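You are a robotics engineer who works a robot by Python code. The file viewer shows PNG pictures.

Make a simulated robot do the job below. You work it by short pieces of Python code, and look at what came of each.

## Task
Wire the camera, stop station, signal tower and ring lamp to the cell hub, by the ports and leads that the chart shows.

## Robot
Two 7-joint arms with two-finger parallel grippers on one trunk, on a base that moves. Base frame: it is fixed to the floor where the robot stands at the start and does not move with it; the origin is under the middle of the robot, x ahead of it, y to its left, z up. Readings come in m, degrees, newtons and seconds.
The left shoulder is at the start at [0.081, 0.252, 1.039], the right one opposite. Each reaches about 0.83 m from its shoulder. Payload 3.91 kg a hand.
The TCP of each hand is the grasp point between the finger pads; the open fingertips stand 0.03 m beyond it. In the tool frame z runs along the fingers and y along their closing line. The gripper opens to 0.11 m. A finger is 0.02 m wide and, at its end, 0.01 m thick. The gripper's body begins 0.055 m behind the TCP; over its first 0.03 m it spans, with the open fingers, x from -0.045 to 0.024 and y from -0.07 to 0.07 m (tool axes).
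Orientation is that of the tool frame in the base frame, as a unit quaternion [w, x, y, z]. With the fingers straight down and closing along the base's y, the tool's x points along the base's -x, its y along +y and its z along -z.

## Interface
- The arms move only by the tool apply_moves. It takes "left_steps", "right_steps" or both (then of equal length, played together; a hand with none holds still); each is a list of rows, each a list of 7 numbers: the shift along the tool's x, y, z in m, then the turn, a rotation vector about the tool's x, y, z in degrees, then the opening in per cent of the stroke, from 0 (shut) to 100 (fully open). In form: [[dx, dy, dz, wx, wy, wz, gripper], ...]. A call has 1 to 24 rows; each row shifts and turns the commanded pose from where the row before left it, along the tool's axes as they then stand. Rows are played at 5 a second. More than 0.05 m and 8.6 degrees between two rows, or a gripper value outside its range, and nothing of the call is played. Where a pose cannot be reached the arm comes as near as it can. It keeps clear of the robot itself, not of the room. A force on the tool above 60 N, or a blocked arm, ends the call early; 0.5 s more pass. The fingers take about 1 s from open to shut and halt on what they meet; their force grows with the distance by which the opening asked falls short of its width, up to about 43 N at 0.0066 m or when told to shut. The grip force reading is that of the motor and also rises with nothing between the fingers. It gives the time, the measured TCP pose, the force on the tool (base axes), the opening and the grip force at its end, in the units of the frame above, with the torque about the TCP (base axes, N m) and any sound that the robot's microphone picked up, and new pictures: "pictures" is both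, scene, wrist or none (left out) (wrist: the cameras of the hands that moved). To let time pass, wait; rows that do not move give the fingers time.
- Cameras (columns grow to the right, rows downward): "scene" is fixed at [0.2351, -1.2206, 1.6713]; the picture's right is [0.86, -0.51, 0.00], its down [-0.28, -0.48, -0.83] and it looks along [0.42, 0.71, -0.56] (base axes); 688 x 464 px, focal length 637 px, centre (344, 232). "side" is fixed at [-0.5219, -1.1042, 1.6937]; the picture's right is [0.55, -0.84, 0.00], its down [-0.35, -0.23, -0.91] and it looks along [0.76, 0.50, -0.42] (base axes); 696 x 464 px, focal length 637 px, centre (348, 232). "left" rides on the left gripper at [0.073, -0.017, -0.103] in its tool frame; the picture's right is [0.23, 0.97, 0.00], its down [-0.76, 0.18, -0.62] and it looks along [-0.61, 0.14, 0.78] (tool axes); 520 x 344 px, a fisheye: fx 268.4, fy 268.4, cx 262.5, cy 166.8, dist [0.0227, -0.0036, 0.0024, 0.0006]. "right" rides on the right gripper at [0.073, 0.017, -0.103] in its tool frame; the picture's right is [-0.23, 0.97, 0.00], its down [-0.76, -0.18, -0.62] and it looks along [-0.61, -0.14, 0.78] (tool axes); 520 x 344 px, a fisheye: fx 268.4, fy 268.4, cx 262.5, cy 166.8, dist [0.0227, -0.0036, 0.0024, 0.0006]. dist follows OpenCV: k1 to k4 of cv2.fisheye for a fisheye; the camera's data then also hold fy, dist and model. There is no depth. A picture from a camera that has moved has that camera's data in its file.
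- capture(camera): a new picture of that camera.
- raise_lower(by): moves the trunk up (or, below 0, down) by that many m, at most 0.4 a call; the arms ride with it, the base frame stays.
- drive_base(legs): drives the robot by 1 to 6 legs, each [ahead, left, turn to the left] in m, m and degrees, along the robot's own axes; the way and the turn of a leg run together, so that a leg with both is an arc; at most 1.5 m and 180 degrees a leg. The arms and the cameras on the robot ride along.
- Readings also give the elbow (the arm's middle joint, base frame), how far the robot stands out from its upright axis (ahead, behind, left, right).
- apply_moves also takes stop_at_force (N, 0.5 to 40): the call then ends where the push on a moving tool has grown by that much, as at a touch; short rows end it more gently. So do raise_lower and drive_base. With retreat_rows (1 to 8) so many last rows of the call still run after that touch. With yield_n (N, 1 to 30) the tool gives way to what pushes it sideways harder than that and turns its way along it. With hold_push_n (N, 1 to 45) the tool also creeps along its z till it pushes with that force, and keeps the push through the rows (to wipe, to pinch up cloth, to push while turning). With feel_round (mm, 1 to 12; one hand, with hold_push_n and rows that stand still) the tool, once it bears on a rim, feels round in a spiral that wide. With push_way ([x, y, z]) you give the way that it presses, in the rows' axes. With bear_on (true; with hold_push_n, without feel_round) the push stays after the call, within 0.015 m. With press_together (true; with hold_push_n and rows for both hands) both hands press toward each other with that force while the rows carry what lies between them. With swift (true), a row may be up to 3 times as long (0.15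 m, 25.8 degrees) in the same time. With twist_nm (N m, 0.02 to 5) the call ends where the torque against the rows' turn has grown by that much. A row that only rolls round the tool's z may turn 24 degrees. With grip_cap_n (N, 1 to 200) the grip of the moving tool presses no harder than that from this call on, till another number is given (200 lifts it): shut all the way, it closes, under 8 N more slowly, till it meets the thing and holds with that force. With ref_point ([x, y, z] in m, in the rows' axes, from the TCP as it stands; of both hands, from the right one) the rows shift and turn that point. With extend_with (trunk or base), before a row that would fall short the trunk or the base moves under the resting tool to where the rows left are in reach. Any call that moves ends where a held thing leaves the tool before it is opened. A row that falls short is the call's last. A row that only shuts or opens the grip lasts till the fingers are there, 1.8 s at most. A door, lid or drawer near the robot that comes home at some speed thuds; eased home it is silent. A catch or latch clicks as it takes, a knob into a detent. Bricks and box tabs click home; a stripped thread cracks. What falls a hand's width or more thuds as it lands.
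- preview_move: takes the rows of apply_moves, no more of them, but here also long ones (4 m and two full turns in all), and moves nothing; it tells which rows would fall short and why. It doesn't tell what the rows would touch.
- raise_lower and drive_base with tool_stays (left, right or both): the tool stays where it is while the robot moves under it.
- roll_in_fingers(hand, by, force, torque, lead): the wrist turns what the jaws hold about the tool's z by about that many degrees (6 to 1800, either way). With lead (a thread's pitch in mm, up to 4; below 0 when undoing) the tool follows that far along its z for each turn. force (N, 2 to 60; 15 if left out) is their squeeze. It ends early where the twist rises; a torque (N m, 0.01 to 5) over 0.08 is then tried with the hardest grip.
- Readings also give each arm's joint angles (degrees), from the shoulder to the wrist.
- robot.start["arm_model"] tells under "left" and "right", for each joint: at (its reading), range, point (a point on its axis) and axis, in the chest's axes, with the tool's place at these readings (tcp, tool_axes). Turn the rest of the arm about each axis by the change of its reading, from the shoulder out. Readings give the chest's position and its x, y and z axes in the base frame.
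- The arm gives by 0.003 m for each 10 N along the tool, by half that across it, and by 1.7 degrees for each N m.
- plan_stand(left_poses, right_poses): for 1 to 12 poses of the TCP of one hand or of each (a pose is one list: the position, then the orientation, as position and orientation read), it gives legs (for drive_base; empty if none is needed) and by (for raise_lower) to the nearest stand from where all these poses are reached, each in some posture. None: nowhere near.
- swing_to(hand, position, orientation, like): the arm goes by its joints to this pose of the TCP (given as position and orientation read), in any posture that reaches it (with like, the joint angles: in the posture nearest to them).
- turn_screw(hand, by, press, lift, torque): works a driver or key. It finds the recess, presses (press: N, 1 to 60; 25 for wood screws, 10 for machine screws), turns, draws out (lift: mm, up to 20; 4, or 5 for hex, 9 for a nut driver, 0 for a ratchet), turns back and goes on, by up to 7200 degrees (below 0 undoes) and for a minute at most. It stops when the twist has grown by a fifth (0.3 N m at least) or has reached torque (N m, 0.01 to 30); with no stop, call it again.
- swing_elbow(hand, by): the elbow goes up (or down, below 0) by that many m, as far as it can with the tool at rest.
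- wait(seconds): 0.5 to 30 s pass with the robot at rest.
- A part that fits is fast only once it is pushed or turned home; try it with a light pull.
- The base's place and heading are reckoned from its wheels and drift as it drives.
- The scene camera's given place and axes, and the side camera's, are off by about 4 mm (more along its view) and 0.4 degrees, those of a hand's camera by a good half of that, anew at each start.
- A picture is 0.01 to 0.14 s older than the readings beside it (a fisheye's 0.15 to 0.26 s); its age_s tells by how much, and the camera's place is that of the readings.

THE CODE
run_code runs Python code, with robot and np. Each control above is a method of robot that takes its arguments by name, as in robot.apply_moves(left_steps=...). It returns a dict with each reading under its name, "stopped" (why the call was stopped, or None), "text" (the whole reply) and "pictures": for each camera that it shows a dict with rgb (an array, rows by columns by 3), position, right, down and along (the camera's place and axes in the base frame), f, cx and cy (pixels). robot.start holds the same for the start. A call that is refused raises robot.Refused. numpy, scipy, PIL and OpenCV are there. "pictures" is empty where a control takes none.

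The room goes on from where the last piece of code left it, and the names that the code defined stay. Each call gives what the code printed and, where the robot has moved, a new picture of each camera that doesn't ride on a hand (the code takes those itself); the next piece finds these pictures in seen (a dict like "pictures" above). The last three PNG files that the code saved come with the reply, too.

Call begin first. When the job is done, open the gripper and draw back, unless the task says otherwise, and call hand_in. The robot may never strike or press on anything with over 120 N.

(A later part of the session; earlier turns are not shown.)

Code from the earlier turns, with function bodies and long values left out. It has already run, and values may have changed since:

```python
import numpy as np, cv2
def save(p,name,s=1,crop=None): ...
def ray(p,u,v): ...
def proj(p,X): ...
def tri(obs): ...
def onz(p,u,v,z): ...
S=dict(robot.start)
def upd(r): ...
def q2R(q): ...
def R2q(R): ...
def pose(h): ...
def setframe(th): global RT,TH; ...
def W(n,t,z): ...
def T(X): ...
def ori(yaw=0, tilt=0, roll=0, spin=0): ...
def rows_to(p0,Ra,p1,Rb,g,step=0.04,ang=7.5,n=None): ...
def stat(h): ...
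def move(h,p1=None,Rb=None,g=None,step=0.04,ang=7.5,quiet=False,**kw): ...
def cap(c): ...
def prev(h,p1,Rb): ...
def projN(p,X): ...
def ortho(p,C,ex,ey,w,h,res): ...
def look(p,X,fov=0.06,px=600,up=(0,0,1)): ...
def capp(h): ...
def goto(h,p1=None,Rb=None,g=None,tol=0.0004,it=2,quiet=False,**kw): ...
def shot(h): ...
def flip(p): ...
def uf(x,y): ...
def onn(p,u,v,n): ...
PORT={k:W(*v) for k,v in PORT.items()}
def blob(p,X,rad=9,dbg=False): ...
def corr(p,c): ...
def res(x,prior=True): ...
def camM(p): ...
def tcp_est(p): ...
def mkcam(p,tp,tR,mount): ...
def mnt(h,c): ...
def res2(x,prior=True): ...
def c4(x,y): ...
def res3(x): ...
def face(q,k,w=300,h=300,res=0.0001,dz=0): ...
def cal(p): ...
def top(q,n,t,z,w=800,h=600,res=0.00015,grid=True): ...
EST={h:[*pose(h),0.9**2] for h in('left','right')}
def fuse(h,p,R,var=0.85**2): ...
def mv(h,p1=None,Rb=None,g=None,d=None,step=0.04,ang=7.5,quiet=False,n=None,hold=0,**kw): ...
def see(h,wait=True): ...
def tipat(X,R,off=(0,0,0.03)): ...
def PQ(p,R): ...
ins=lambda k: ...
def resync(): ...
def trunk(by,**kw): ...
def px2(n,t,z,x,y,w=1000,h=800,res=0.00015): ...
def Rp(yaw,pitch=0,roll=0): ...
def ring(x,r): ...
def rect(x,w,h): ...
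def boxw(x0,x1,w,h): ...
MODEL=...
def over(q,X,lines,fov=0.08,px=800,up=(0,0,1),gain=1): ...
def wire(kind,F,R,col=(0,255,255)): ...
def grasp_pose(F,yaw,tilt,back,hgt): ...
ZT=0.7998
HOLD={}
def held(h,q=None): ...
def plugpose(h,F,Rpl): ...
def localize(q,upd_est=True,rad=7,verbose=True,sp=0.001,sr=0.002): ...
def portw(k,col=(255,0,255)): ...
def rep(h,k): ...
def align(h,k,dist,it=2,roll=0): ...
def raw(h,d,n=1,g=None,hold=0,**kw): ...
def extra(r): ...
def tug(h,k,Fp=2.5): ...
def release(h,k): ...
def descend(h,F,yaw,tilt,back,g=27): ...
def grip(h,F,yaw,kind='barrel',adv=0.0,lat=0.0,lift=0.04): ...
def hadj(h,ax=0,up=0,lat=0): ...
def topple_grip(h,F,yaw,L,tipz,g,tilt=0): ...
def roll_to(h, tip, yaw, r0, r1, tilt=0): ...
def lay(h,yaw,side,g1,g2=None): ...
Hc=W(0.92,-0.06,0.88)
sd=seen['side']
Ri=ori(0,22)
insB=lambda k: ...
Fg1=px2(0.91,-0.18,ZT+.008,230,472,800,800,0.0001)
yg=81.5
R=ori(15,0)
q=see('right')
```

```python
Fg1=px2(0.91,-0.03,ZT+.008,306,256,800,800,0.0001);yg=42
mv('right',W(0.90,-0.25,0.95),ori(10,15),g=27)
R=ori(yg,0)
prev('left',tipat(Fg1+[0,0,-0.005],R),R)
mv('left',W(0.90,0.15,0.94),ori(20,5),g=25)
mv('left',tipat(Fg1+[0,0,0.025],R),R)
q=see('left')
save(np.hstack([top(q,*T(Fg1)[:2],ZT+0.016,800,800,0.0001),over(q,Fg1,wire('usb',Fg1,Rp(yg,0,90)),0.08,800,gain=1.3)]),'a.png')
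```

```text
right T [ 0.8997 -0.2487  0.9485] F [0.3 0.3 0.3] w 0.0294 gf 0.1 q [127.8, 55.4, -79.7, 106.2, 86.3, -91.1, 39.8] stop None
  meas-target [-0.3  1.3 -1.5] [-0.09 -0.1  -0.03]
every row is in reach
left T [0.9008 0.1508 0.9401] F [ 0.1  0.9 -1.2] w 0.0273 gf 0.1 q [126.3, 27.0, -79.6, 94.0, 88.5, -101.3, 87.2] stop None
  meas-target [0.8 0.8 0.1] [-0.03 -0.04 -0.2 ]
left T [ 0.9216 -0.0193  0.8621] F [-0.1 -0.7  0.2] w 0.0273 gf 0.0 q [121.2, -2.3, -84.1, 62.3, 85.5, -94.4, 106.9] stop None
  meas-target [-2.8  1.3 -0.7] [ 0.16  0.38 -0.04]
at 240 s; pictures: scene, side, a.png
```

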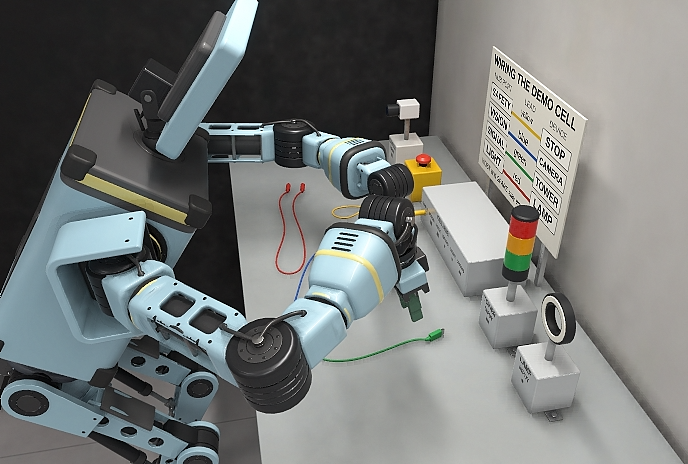

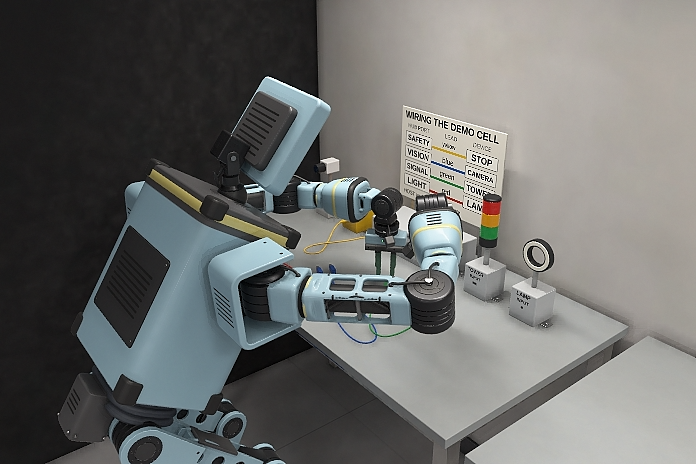

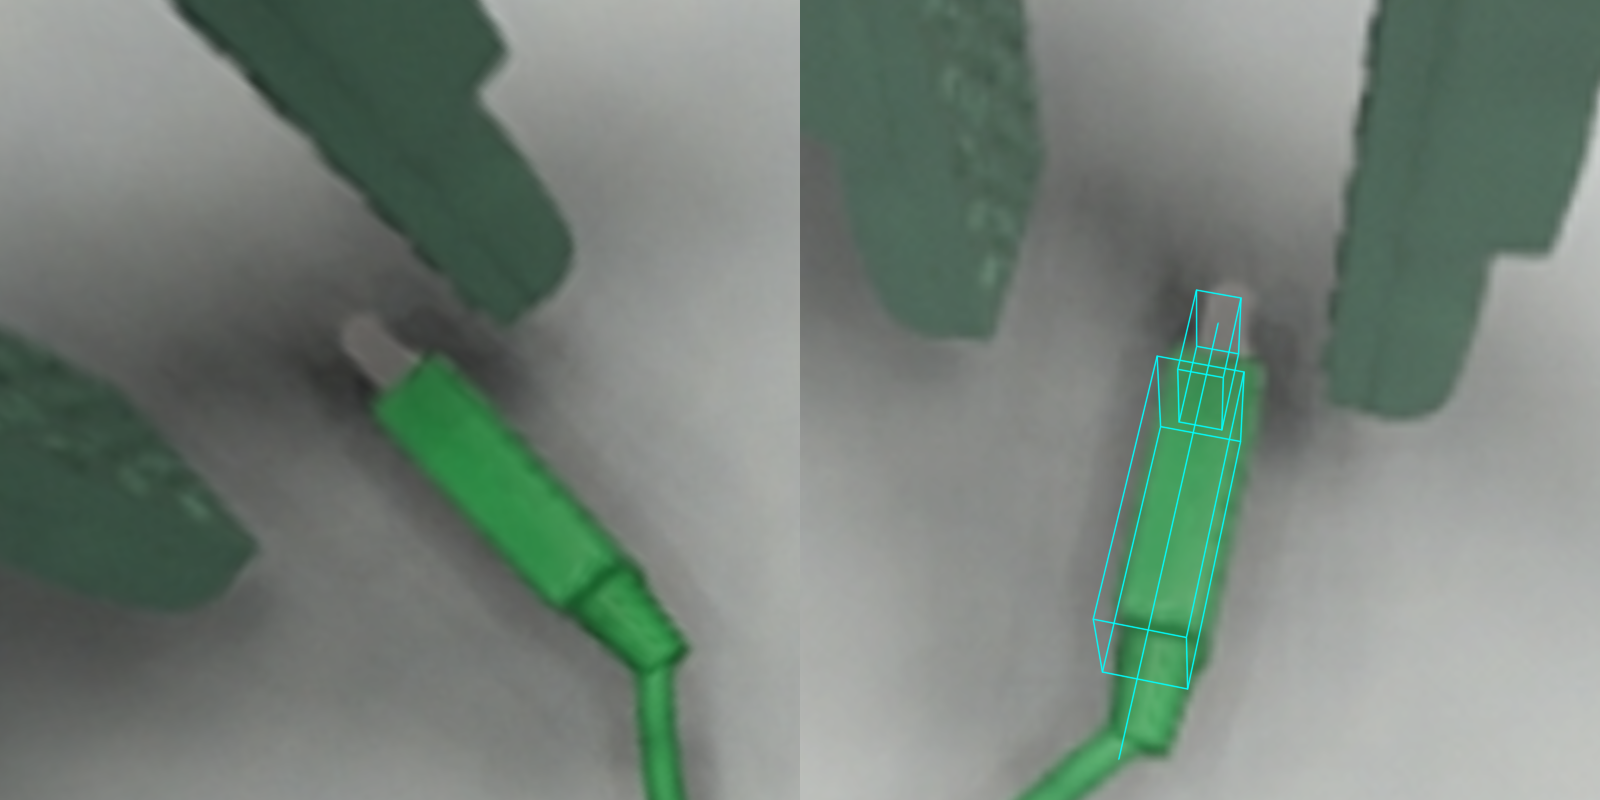

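```python
Fg1=px2(*T(Fg1)[:2],ZT+.008,403,382,800,800,0.0001);yg=42.5
def gripA(h,F,yaw,kind,roll,fwd=0.0015,tipz=0.0025):
    R=ori(yaw,0);X=F+Rp(yaw)[:,0]*fwd
    mv(h,tipat([X[0],X[1],ZT+0.02],R),R,quiet=True);see(h)
    mv(h,tipat([X[0],X[1],ZT+tipz],R),R,step=0.004,stop_at_force=3,quiet=True)
    q1=see(h)
    mv(h,g=0,hold=5,quiet=True)
    q0=see(h)
    f=q0['tR'].T@(F-q0['tp']);f[1]=0
    HOLD[h]=(f,R.T@Rp(yaw,0,roll));print(f)
    mv(h,d=(0,0,0.04),step=0.015)
    q=see(h)
    save(np.hstack([over(q1,F,wire(kind,F,Rp(yaw,0,roll)),0.07,530,gain=1.4)]+[over(x,held(h,x)[0],wire(kind,*held(h,x)),0.07,530,gain=1.4) for x in(q0,q)]),'a.png')
# left is A: rolls -45, right then rolls a further -45: plug roll +90 -> 0
gripA('left',Fg1,yg,'usb',90)
Hc=W(0.93,-0.02,0.89);ps=15
pA,RA=plugpose('left',Hc,Rp(ps,0,45))
print(T(RA[:,2]));prev('left',pA,RA)
mv('left',pA,RA,step=0.015,ang=6)
q=see('left');print(T(S['left_elbow']))
save(over(q,held('left')[0],wire('usb',*held('left')),0.08,800,gain=1.3),'b.png')
```

```text
[0.0009 0.     0.0241]
left T [ 0.9299 -0.0219  0.8716] F [ 0.1 -0.6  0.7] w 0.0077 gf 43.5 q [122.4, -3.4, -84.0, 59.5, 86.2, -94.7, 106.1] stop None
  meas-target [ 2.1 -0.7 -0.3] [-0.06  0.12  0.06]
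[ 0.183  -0.683  -0.7071]
every row is in reach
left T [ 0.9261 -0.0048  0.91  ] F [-0.4 -0.4 -0.6] w 0.0077 gf 43.3 q [109.3, 22.4, -70.2, 92.9, 83.3, -59.9, 81.6] stop None
  meas-target [-0.4 -1.5  3. ] [-0.07  0.06  0.26]
[0.7491 0.3872 0.9738]
at 250 s; pictures: scene, side, a.png, b.png
```

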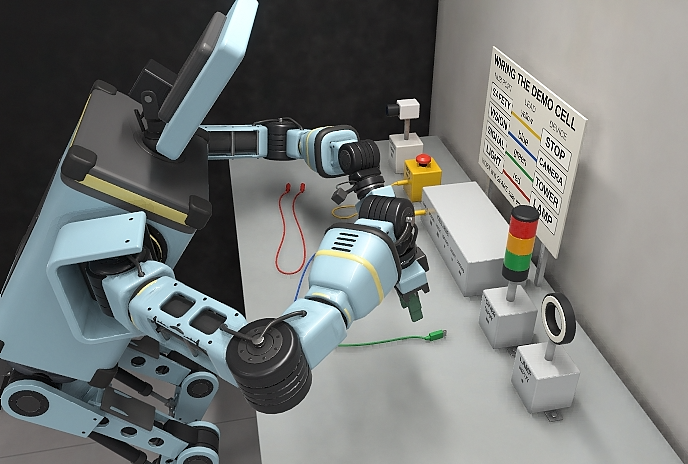

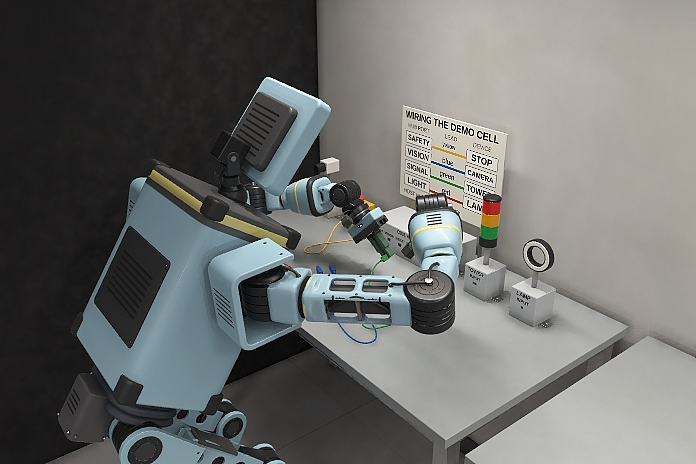

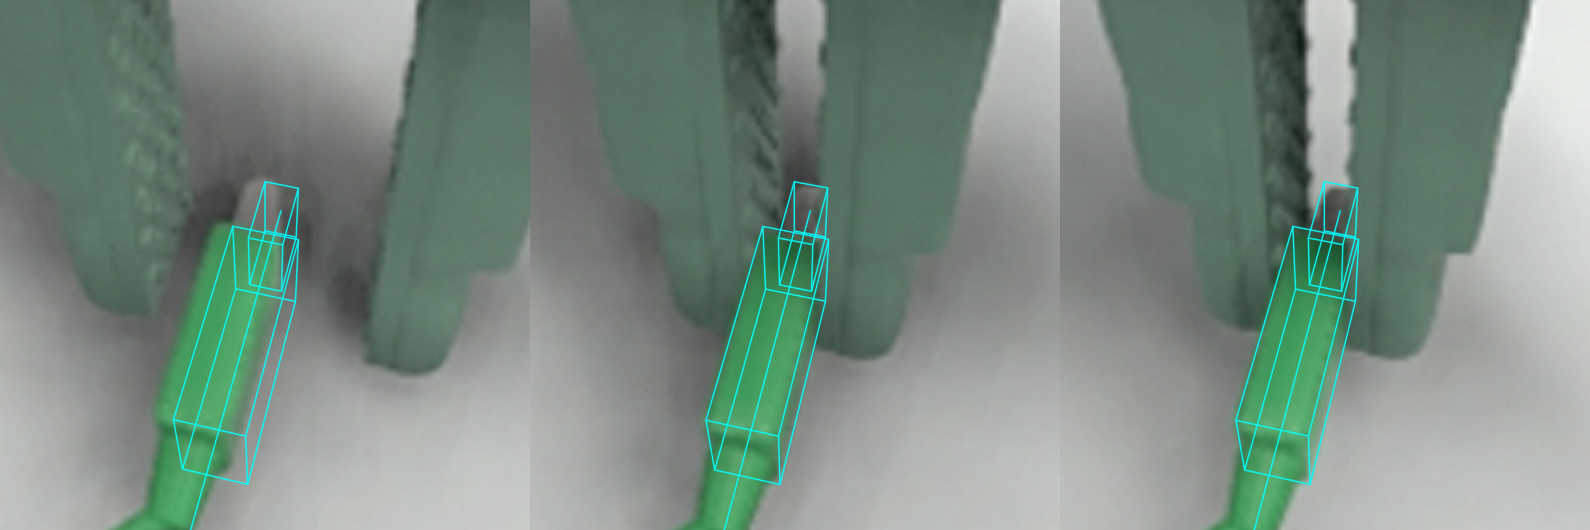

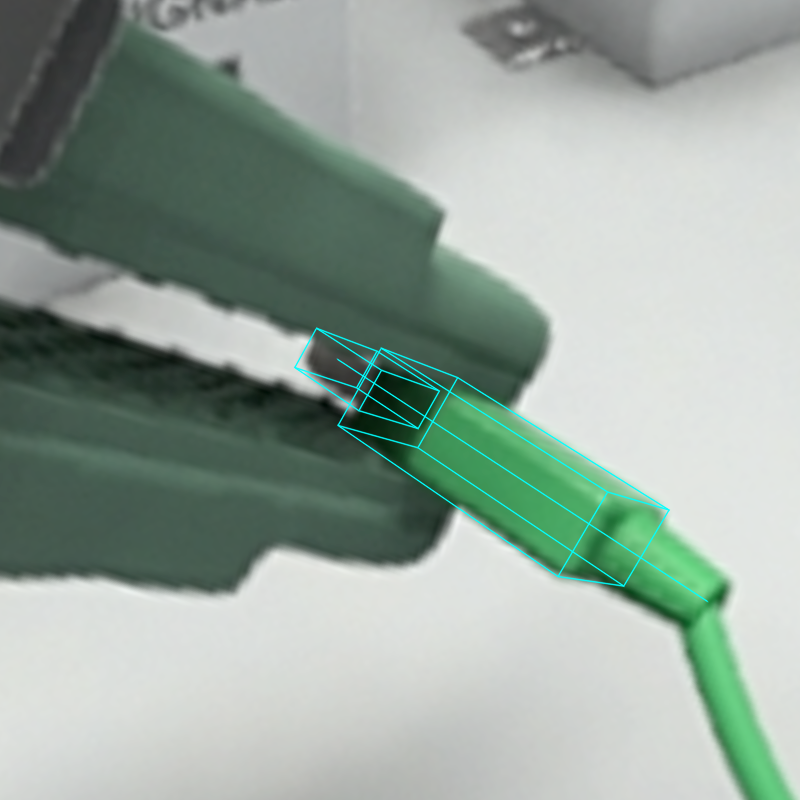

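```python
hadj('left',-0.0009)
def holdB(tilt=22,back=0.0225,depth=0.0065):
    a=np.radians(tilt);Rr=np.array([[-np.cos(a),0,-np.sin(a)],[0,1,0],[np.sin(a),0,-np.cos(a)]])
    return (np.array([0,0,0.03-depth])+back*Rr[:,0],Rr)
HOLD['right']=holdB()
Fh,Rh=held('left');pB,RB=plugpose('right',Fh,Rh)
print(T(RB[:,2]));prev('right',pB-RB[:,2]*0.08,RB)
mv('right',pB-RB[:,2]*0.08,RB,g=28,step=0.025)
mv('right',pB-RB[:,2]*0.03,RB,step=0.01,stop_at_force=3)
print(T(S['right_elbow']))
ql=see('left');qr=see('right',False)
save(np.hstack([over(x,held('left')[0]-Rh[:,0]*0.012,wire('usb',*held('left')),0.08,800,gain=1.3) for x in(ql,qr)]),'b.png')
```

```text
[ 0.1911  0.7307 -0.6554]
every row is in reach
right T [ 0.885  -0.0998  0.9571] F [ 0.7 -0.4 -0.2] w 0.0306 gf 0.0 q [111.9, 52.4, -67.4, 108.9, 105.9, -59.4, 45.7] stop None
  meas-target [-2.5  2.3 -1.1] [-0.24  0.29 -0.3 ]
right T [ 0.897  -0.0639  0.9268] F [ 0.1 -0.2  0. ] w 0.0306 gf 0.1 q [109.9, 46.8, -70.7, 106.3, 100.6, -55.5, 47.1] stop None
  meas-target [-0.1  1.6  1.4] [-0.24  0.29 -0.3 ]
[ 0.669  -0.4414  0.9916]
at 254 s; pictures: scene, side, b.png
```

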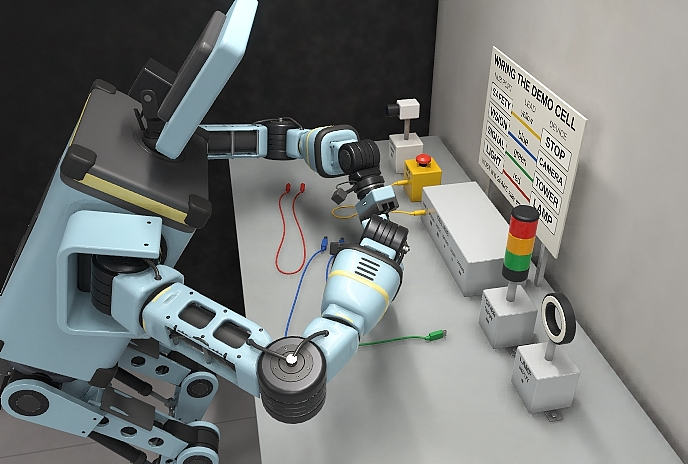

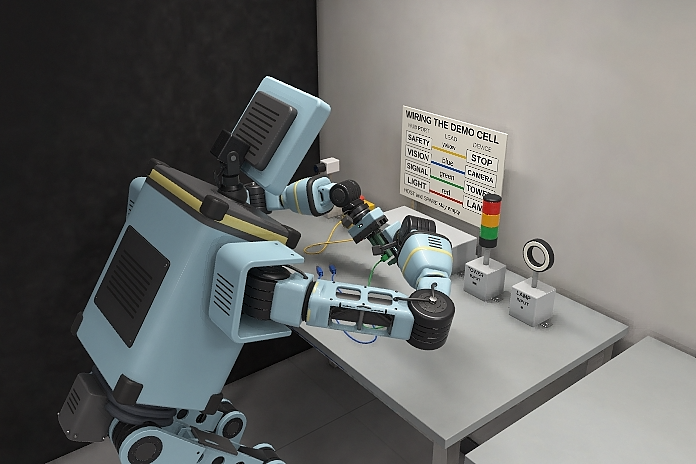

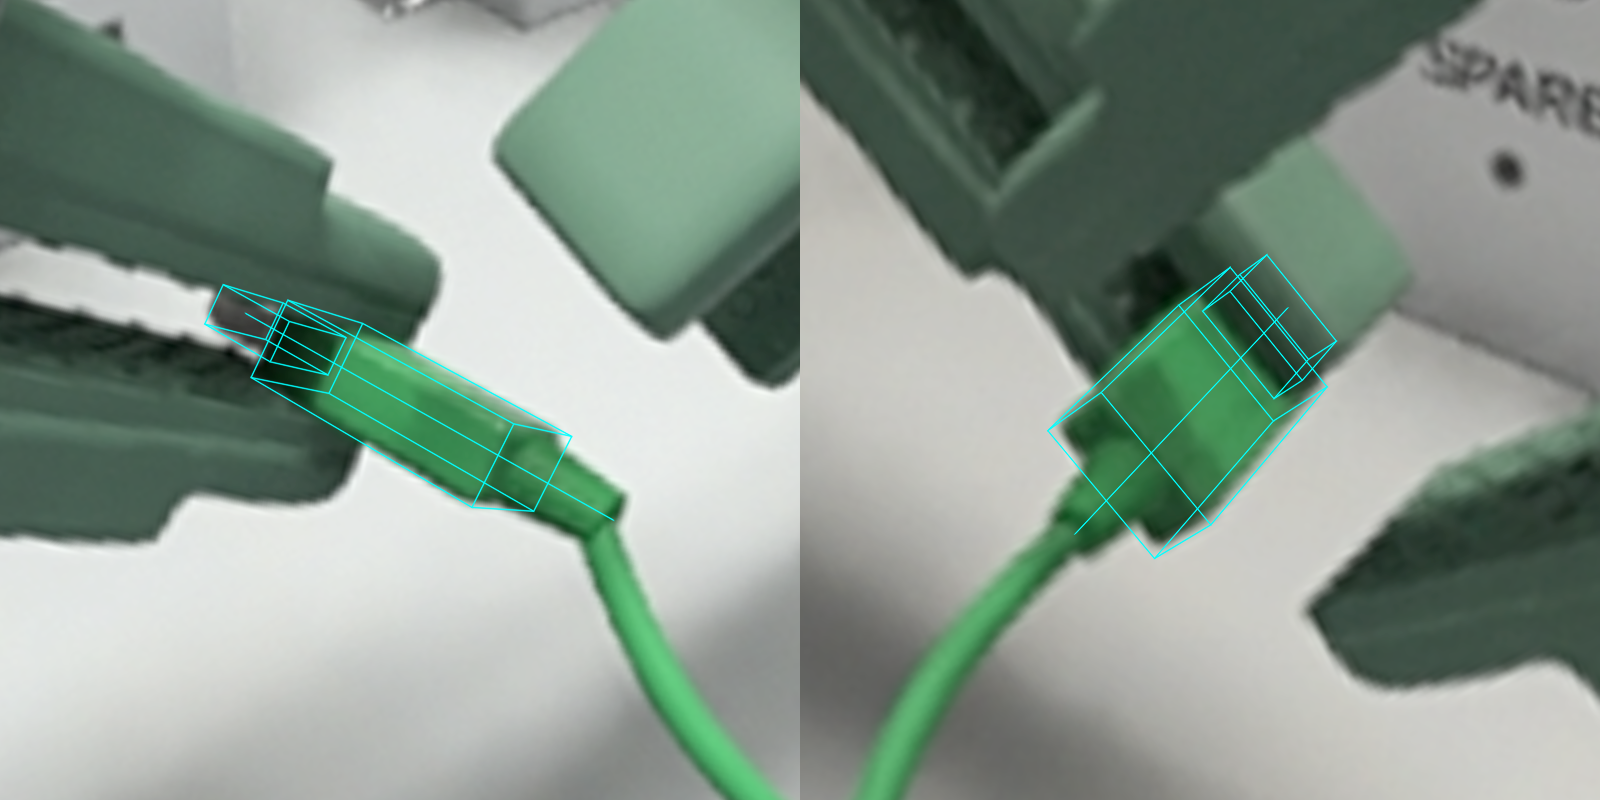

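```python
Fh,Rh=held('left');pB,RB=plugpose('right',Fh,Rh)
mv('right',pB,RB,step=0.004,stop_at_force=3)
ql=see('left');qr=see('right',False);stat('left')
save(np.hstack([over(x,held('left')[0]-Rh[:,0]*0.012,wire('usb',*held('left')),0.08,800,gain=1.3) for x in(ql,qr)]),'b.png')
print(Rh.T@(held('right')[0]-held('left')[0])*1000)
```

```text
right T [ 0.9037 -0.0436  0.9064] F [-0.1 -0.1  0.6] w 0.0306 gf 0.0 q [108.1, 43.8, -71.9, 104.8, 97.7, -53.2, 47.8] stop None
  meas-target [0.9 0.1 0.7] [ 0.21  0.06 -0.21]
left T [ 0.9261 -0.0051  0.9099] F [-0.5  0.8  0. ] w 0.0077 gf 42.8 q [109.2, 22.4, -70.4, 92.8, 83.2, -59.9, 81.6] stop None
[0.4662 0.2566 0.4383]
at 257 s; pictures: scene, side, b.png
```

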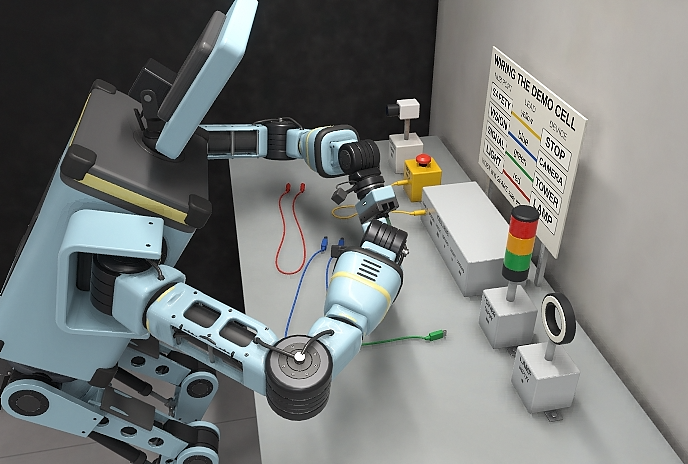

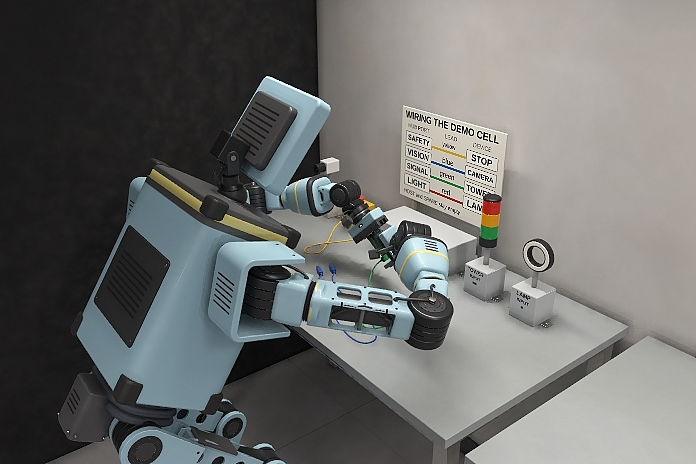

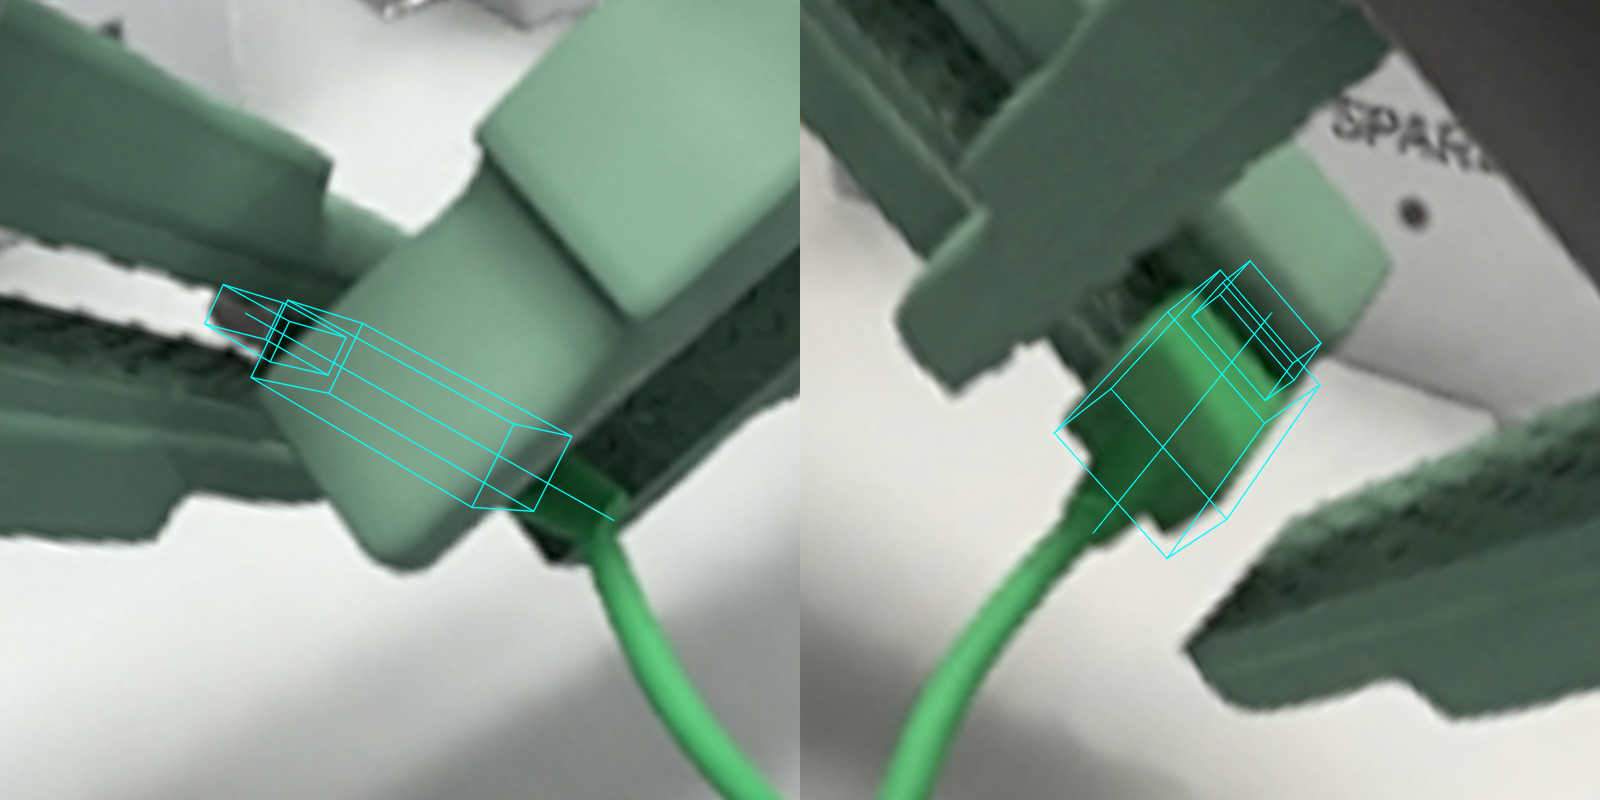

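```python
def take(B,A,kind,gA=22,lat=0.0):
    if lat: mv(B,EST[B][0]+EST[B][1][:,1]*lat,quiet=True)
    mv(B,g=0,hold=6);stat(A)
    mv(A,g=gA,hold=4);stat(B)
    Fh,Rh=held(B);RA=EST[A][1]
    mv(A,EST[A][0]-RA[:,2]*0.012+Rh[:,0]*0.006,step=0.005,stop_at_force=4,quiet=True)
    mv(A,EST[A][0]-RA[:,2]*0.02+Rh[:,0]*0.004,step=0.01,stop_at_force=4,quiet=True,g=60)
    qa=see(A);qb=see(B,False)
    save(np.hstack([over(x,held(B)[0]-Rh[:,0]*0.012,wire(kind,*held(B)),0.07,800,gain=1.3) for x in(qa,qb)]),'b.png')
take('right','left','usb',lat=0.0005)
```

```text
right T [ 0.9039 -0.0437  0.9069] F [-2.4  0.3 -0.1] w 0.0147 gf 43.0 q [108.1, 43.7, -71.8, 104.6, 97.9, -53.3, 47.5] stop None
  meas-target [ 0.8 -0.1  0.4] [0.22 0.08 0.03]
left T [ 0.9266 -0.0052  0.9099] F [1.5 0.2 0.4] w 0.0077 gf 42.7 q [109.2, 22.4, -70.4, 92.7, 83.2, -59.9, 81.6] stop None
left T [ 0.9259 -0.0049  0.9098] F [-0.2 -0.8 -0.5] w 0.0237 gf 0.1 q [109.1, 22.4, -70.3, 92.7, 83.6, -60.0, 81.0] stop None
  meas-target [-0.3 -1.   2.5] [-0.02  0.05 -0.25]
right T [ 0.9038 -0.0444  0.9053] F [ 0.  -0.4 -0.7] w 0.0147 gf 42.4 q [108.1, 43.7, -71.8, 104.6, 97.8, -53.2, 47.7] stop None
at 263 s; pictures: scene, side, b.png
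```

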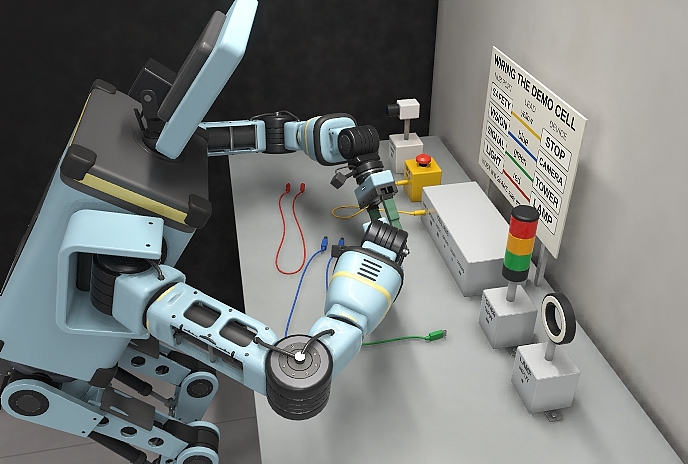

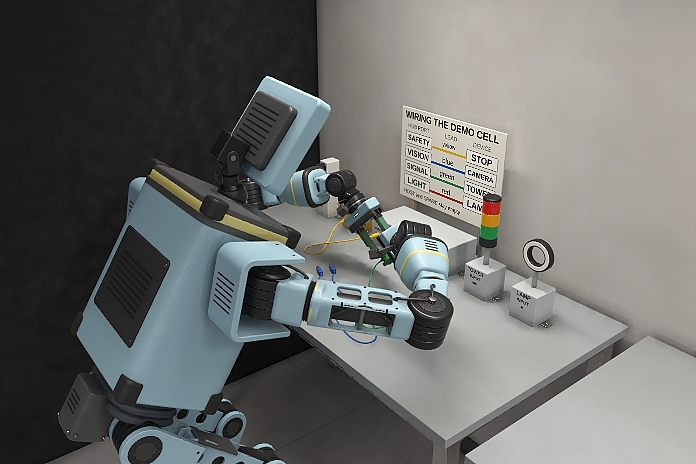

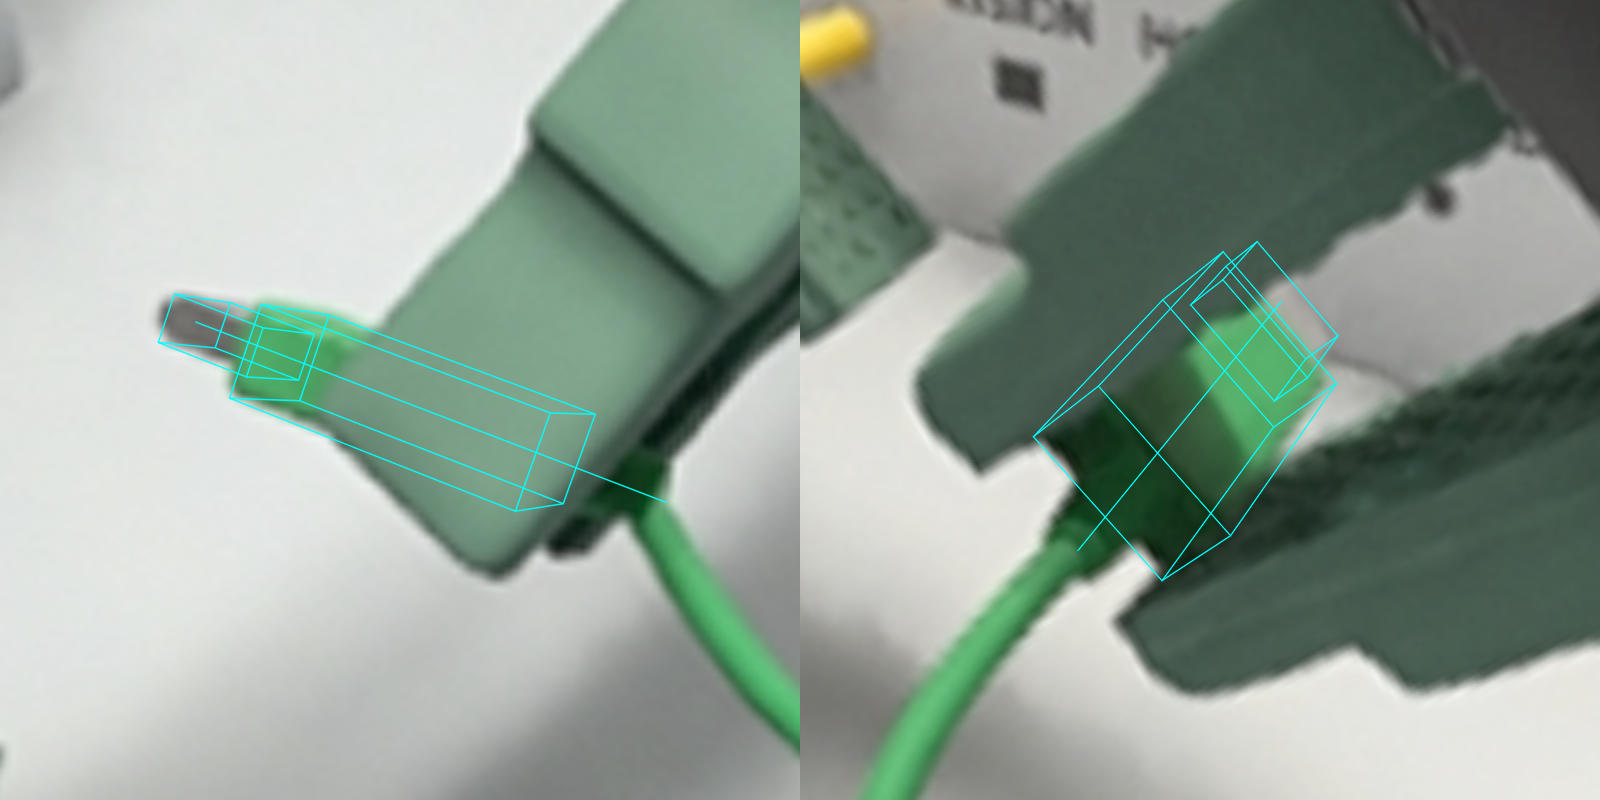

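```python
MODEL['usb']=boxw(0,-.0265,.0155,.0083)+boxw(0,.009,.012,.0045)+[[np.array([.009,0,0]),np.array([-.0365,0,0])]]
mv('left',W(0.93,0.12,0.95),ori(-30,20),g=100)
mv('right',*plugpose('right',W(0.98,-0.06,0.88),Rp(0)),step=0.015,ang=6)
mv('right',*plugpose('right',PORT['SIGNAL']+W(-0.025,0,0),Rp(0)),step=0.015)
R=ori(-70,40)
prev('left',W(0.985,0.06,0.865),R)
mv('left',W(0.985,0.06,0.865),R)
qr=localize(see('right'));ql=localize(see('left',False));rep('right','SIGNAL')
def both(h,k,kind,qs,fov=0.07):
    Fh,Rh=held(h);save(np.hstack([over(x,Fh,wire(kind,Fh,Rh)+portw(k),fov,800,gain=1.3) for x in qs]),'b.png')
both('right','SIGNAL','usb',(ql,qr))
```

```text
left T [0.9321 0.119  0.9525] F [-0.2 -0.5 -0.3] w 0.1097 gf 0.0 q [126.5, 28.5, -78.2, 96.8, 81.7, -87.2, 38.6] stop None
  meas-target [ 2.1 -1.   2.5] [-0.04  0.14 -0.09]
right T [ 0.9501 -0.0608  0.9021] F [-0.5  0.2 -0.1] w 0.0147 gf 42.9 q [128.8, 26.5, -90.2, 95.9, 74.0, -83.5, 69.3] stop None
  meas-target [ 1.4 -0.8  0.3] [-0.16 -0.18  0.33]
right T [ 1.0159 -0.0627  0.8629] F [0.1 0.3 0.6] w 0.0147 gf 43.2 q [124.2, 20.3, -91.5, 77.6, 72.2, -77.1, 59.0] stop None
  meas-target [-0.6 -0.2 -0.4] [ 0.08  0.01 -0.1 ]
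every row is in reach
left T [0.9843 0.0592 0.863 ] F [0.1 0.1 0.4] w 0.1097 gf 0.1 q [109.2, 25.6, -74.0, 82.3, 87.3, -59.2, -17.8] stop None
  meas-target [-0.7 -0.8 -2. ] [-0.12 -0.1  -0.1 ]
loc right ['SPARE', 'LIGHT', 'TOWER', 'LAMP'] d [-0.42 -0.06  0.53] [ 0.02 -0.   -0.01] res 0.09
loc left ['VISION', 'HOST', 'LIGHT', 'SIGNAL'] d [ 0.68 -0.34 -1.27] [-0.13  0.02  0.04] res 0.12
plug-port mm [-25.44  -0.18   0.65] ypr [-0.04 -0.01  0.03]
at 271 s; pictures: scene, side, b.png
```

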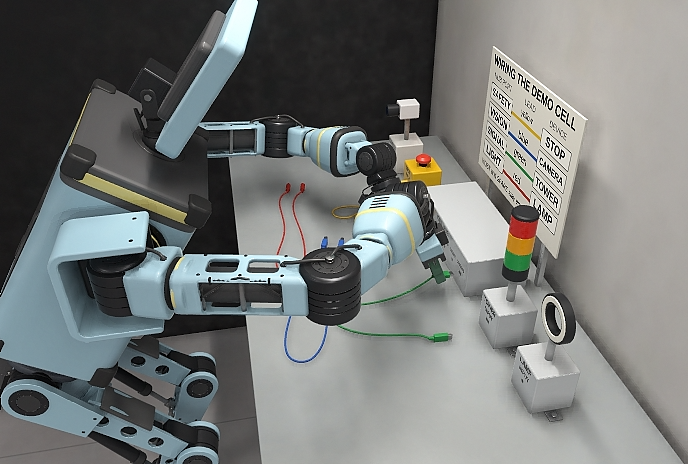

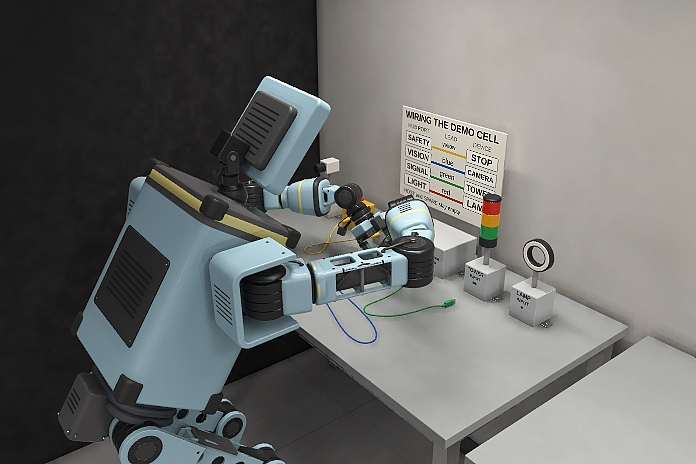

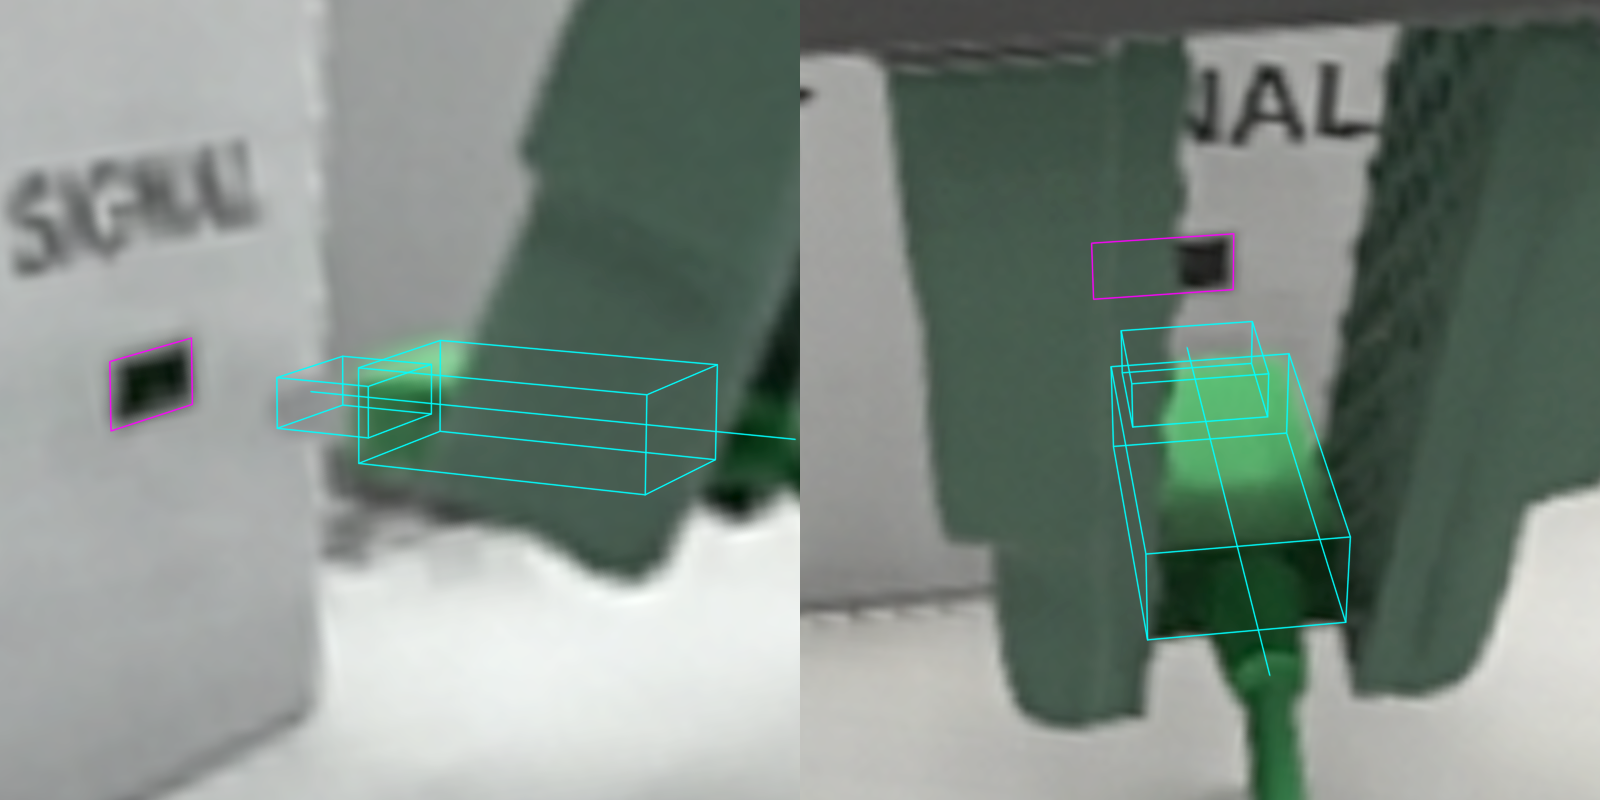

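```python
hadj('right',0,0.0002)
qr=align('right','SIGNAL',0.013,3)
r=mv('right',d=(0.015,0,0),step=0.001,stop_at_force=8)
qr=localize(see('right'));ql=localize(see('left',False));rep('right','SIGNAL');stat('right')
both('right','SIGNAL','usb',(ql,qr))
```

```text
loc right ['SPARE', 'LIGHT', 'TOWER', 'LAMP'] d [-0.16  0.01 -0.27] [ 0.03  0.   -0.02] res 0.07
plug-port mm [-13.14   0.11  -0.44] ypr [-0.04  0.02  0.03]
loc right ['SPARE', 'LIGHT', 'TOWER', 'LAMP'] d [ 0.49 -0.07 -0.18] [ 0.06 -0.   -0.02] res 0.1
plug-port mm [-12.23  -0.2   -0.37] ypr [-0.03 -0.    0.05]
loc right ['SPARE', 'LIGHT', 'TOWER', 'LAMP'] d [ 0.73 -0.22  0.5 ] [ 0.05 -0.01 -0.02] res 0.08
plug-port mm [-12.23  -0.07   0.52] ypr [-0.04 -0.01  0.04]
  >> ["stopped in row 12 (right hand): the force on the tool changed by as much as was asked; the commanded pose now lies on the row's line, as far along as the tool got"]
right T [ 1.0347 -0.062   0.8631] F [-0.5 -0.4  1.3] w 0.0147 gf 43.0 q [123.5, 17.8, -90.8, 71.4, 72.3, -76.2, 55.3] stop stopped in row 12 (right hand): the force on the tool changed by as much as was asked; the commanded pose now lies on the row's line, as far along as the tool got
  meas-target [-9.6  0.6 -0.5] [-0.09 -0.07 -0.08]
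loc right ['SPARE', 'LIGHT', 'TOWER', 'LAMP'] d [ 0.19 -0.42  0.21] [ 0.   -0.    0.03] res 0.09
loc left ['VISION', 'HOST', 'LIGHT'] d [0.13 0.03 0.21] [-0.   -0.   -0.02] res 0.07
plug-port mm [-5.96  0.06  0.74] ypr [-0.11 -0.15 -0.01]
right T [ 1.0346 -0.062   0.863 ] F [ 0.5 -1.   1.5] w 0.0147 gf 43.4 q [123.5, 17.9, -90.9, 71.5, 72.2, -76.2, 55.3] stop None
at 278 s; pictures: scene, side, b.png
```

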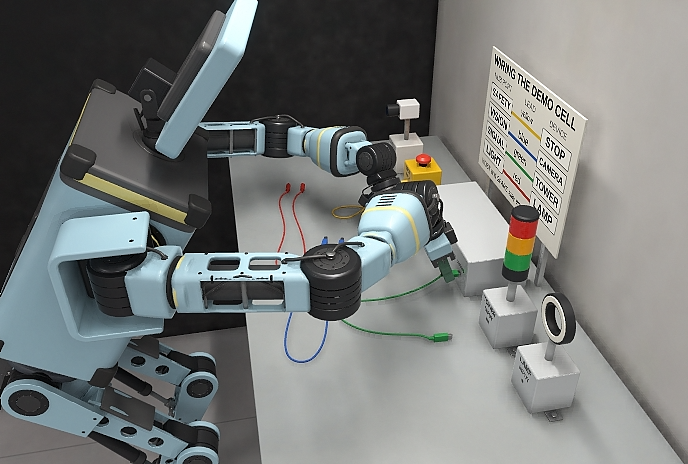

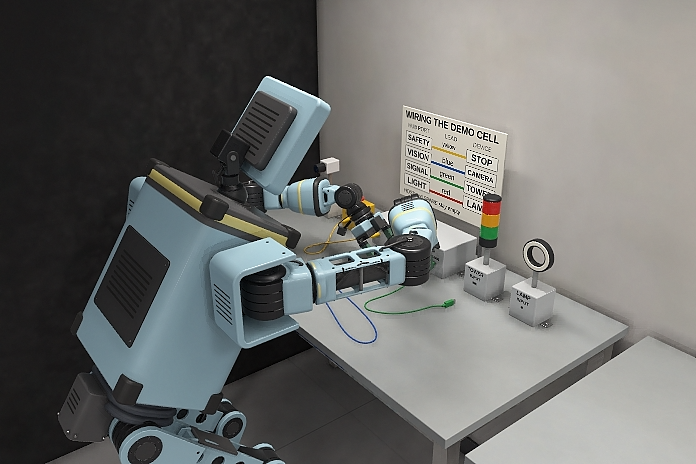

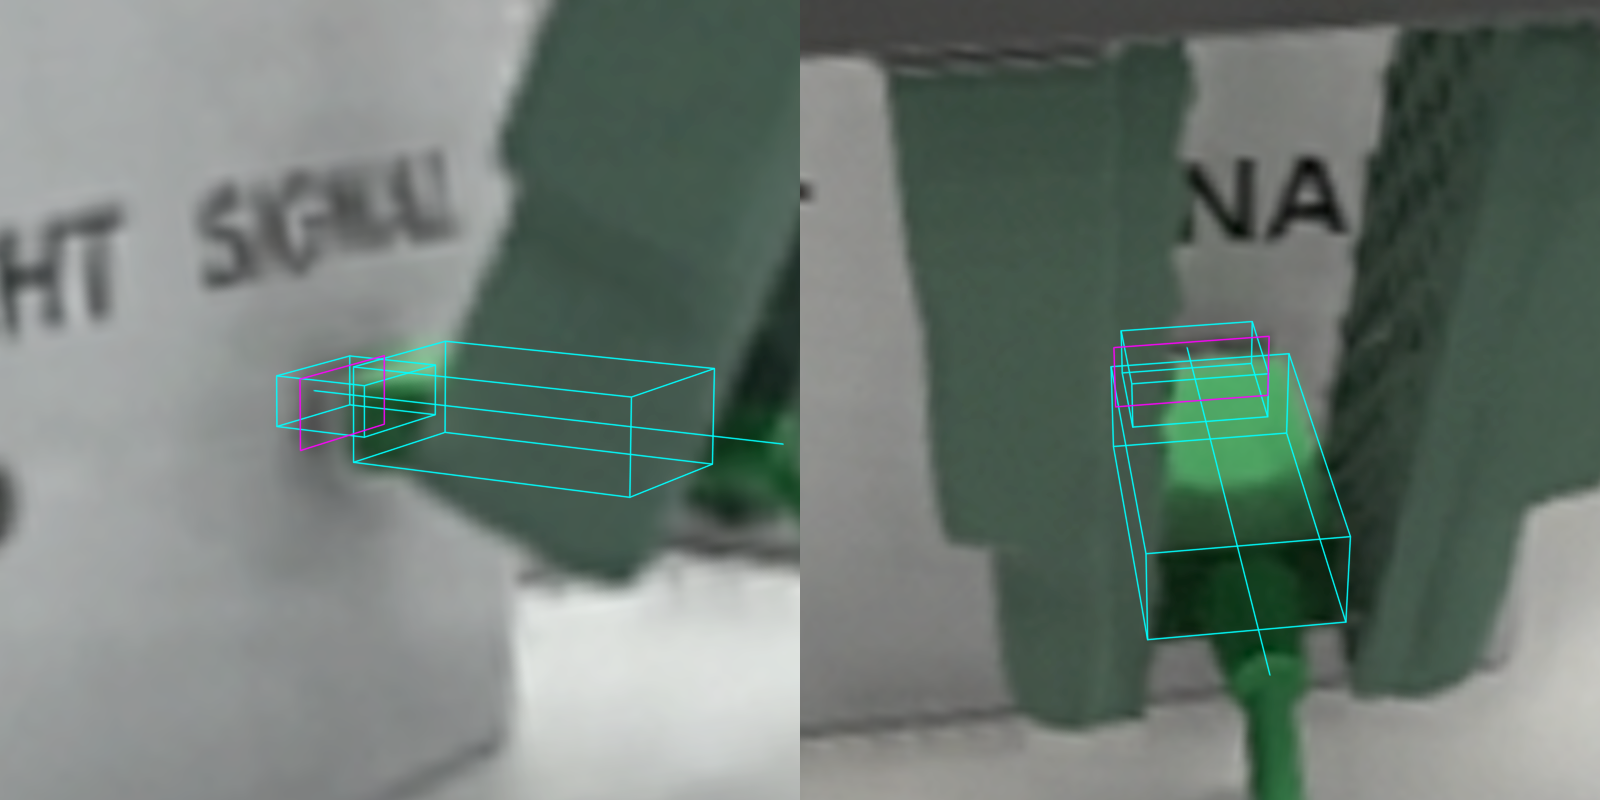

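```python
r=mv('right',d=(0.013,0,0),step=0.001,stop_at_force=20)
qr=localize(see('right'));ql=localize(see('left',False));rep('right','SIGNAL');stat('right')
both('right','SIGNAL','usb',(ql,qr))
```

```text
>> ['heard: snap', "stopped in row 13 (right hand): the force on the tool changed by as much as was asked; the commanded pose now lies on the row's line, as far along as the tool got"]
right T [ 1.0402 -0.0617  0.8639] F [-6.3 -1.7  3.2] w 0.0147 gf 42.6 q [123.2, 16.7, -90.3, 68.7, 72.8, -76.6, 53.2] stop stopped in row 13 (right hand): the force on the tool changed by as much as was asked; the commanded pose now lies on the row's line, as far along as the tool got
  meas-target [-8.3  0.7  0.2] [-0.03  0.76  0.19]
loc right ['HOST', 'SPARE', 'LIGHT', 'TOWER'] d [-0.65 -0.99  0.62] [0.25 0.02 0.37] res 3.54
loc left ['VISION', 'HOST', 'LIGHT'] d [-0.13 -0.12  0.38] [ 0.01 -0.01 -0.01] res 0.05
plug-port mm [-1.8  -0.15  1.37] ypr [ 0.45  0.55 -0.05]
right T [ 1.0402 -0.0617  0.8639] F [-5.7 -1.2  2.1] w 0.0147 gf 42.8 q [123.2, 16.7, -90.3, 68.7, 72.8, -76.6, 53.2] stop None
at 281 s; pictures: scene, side, b.png
```

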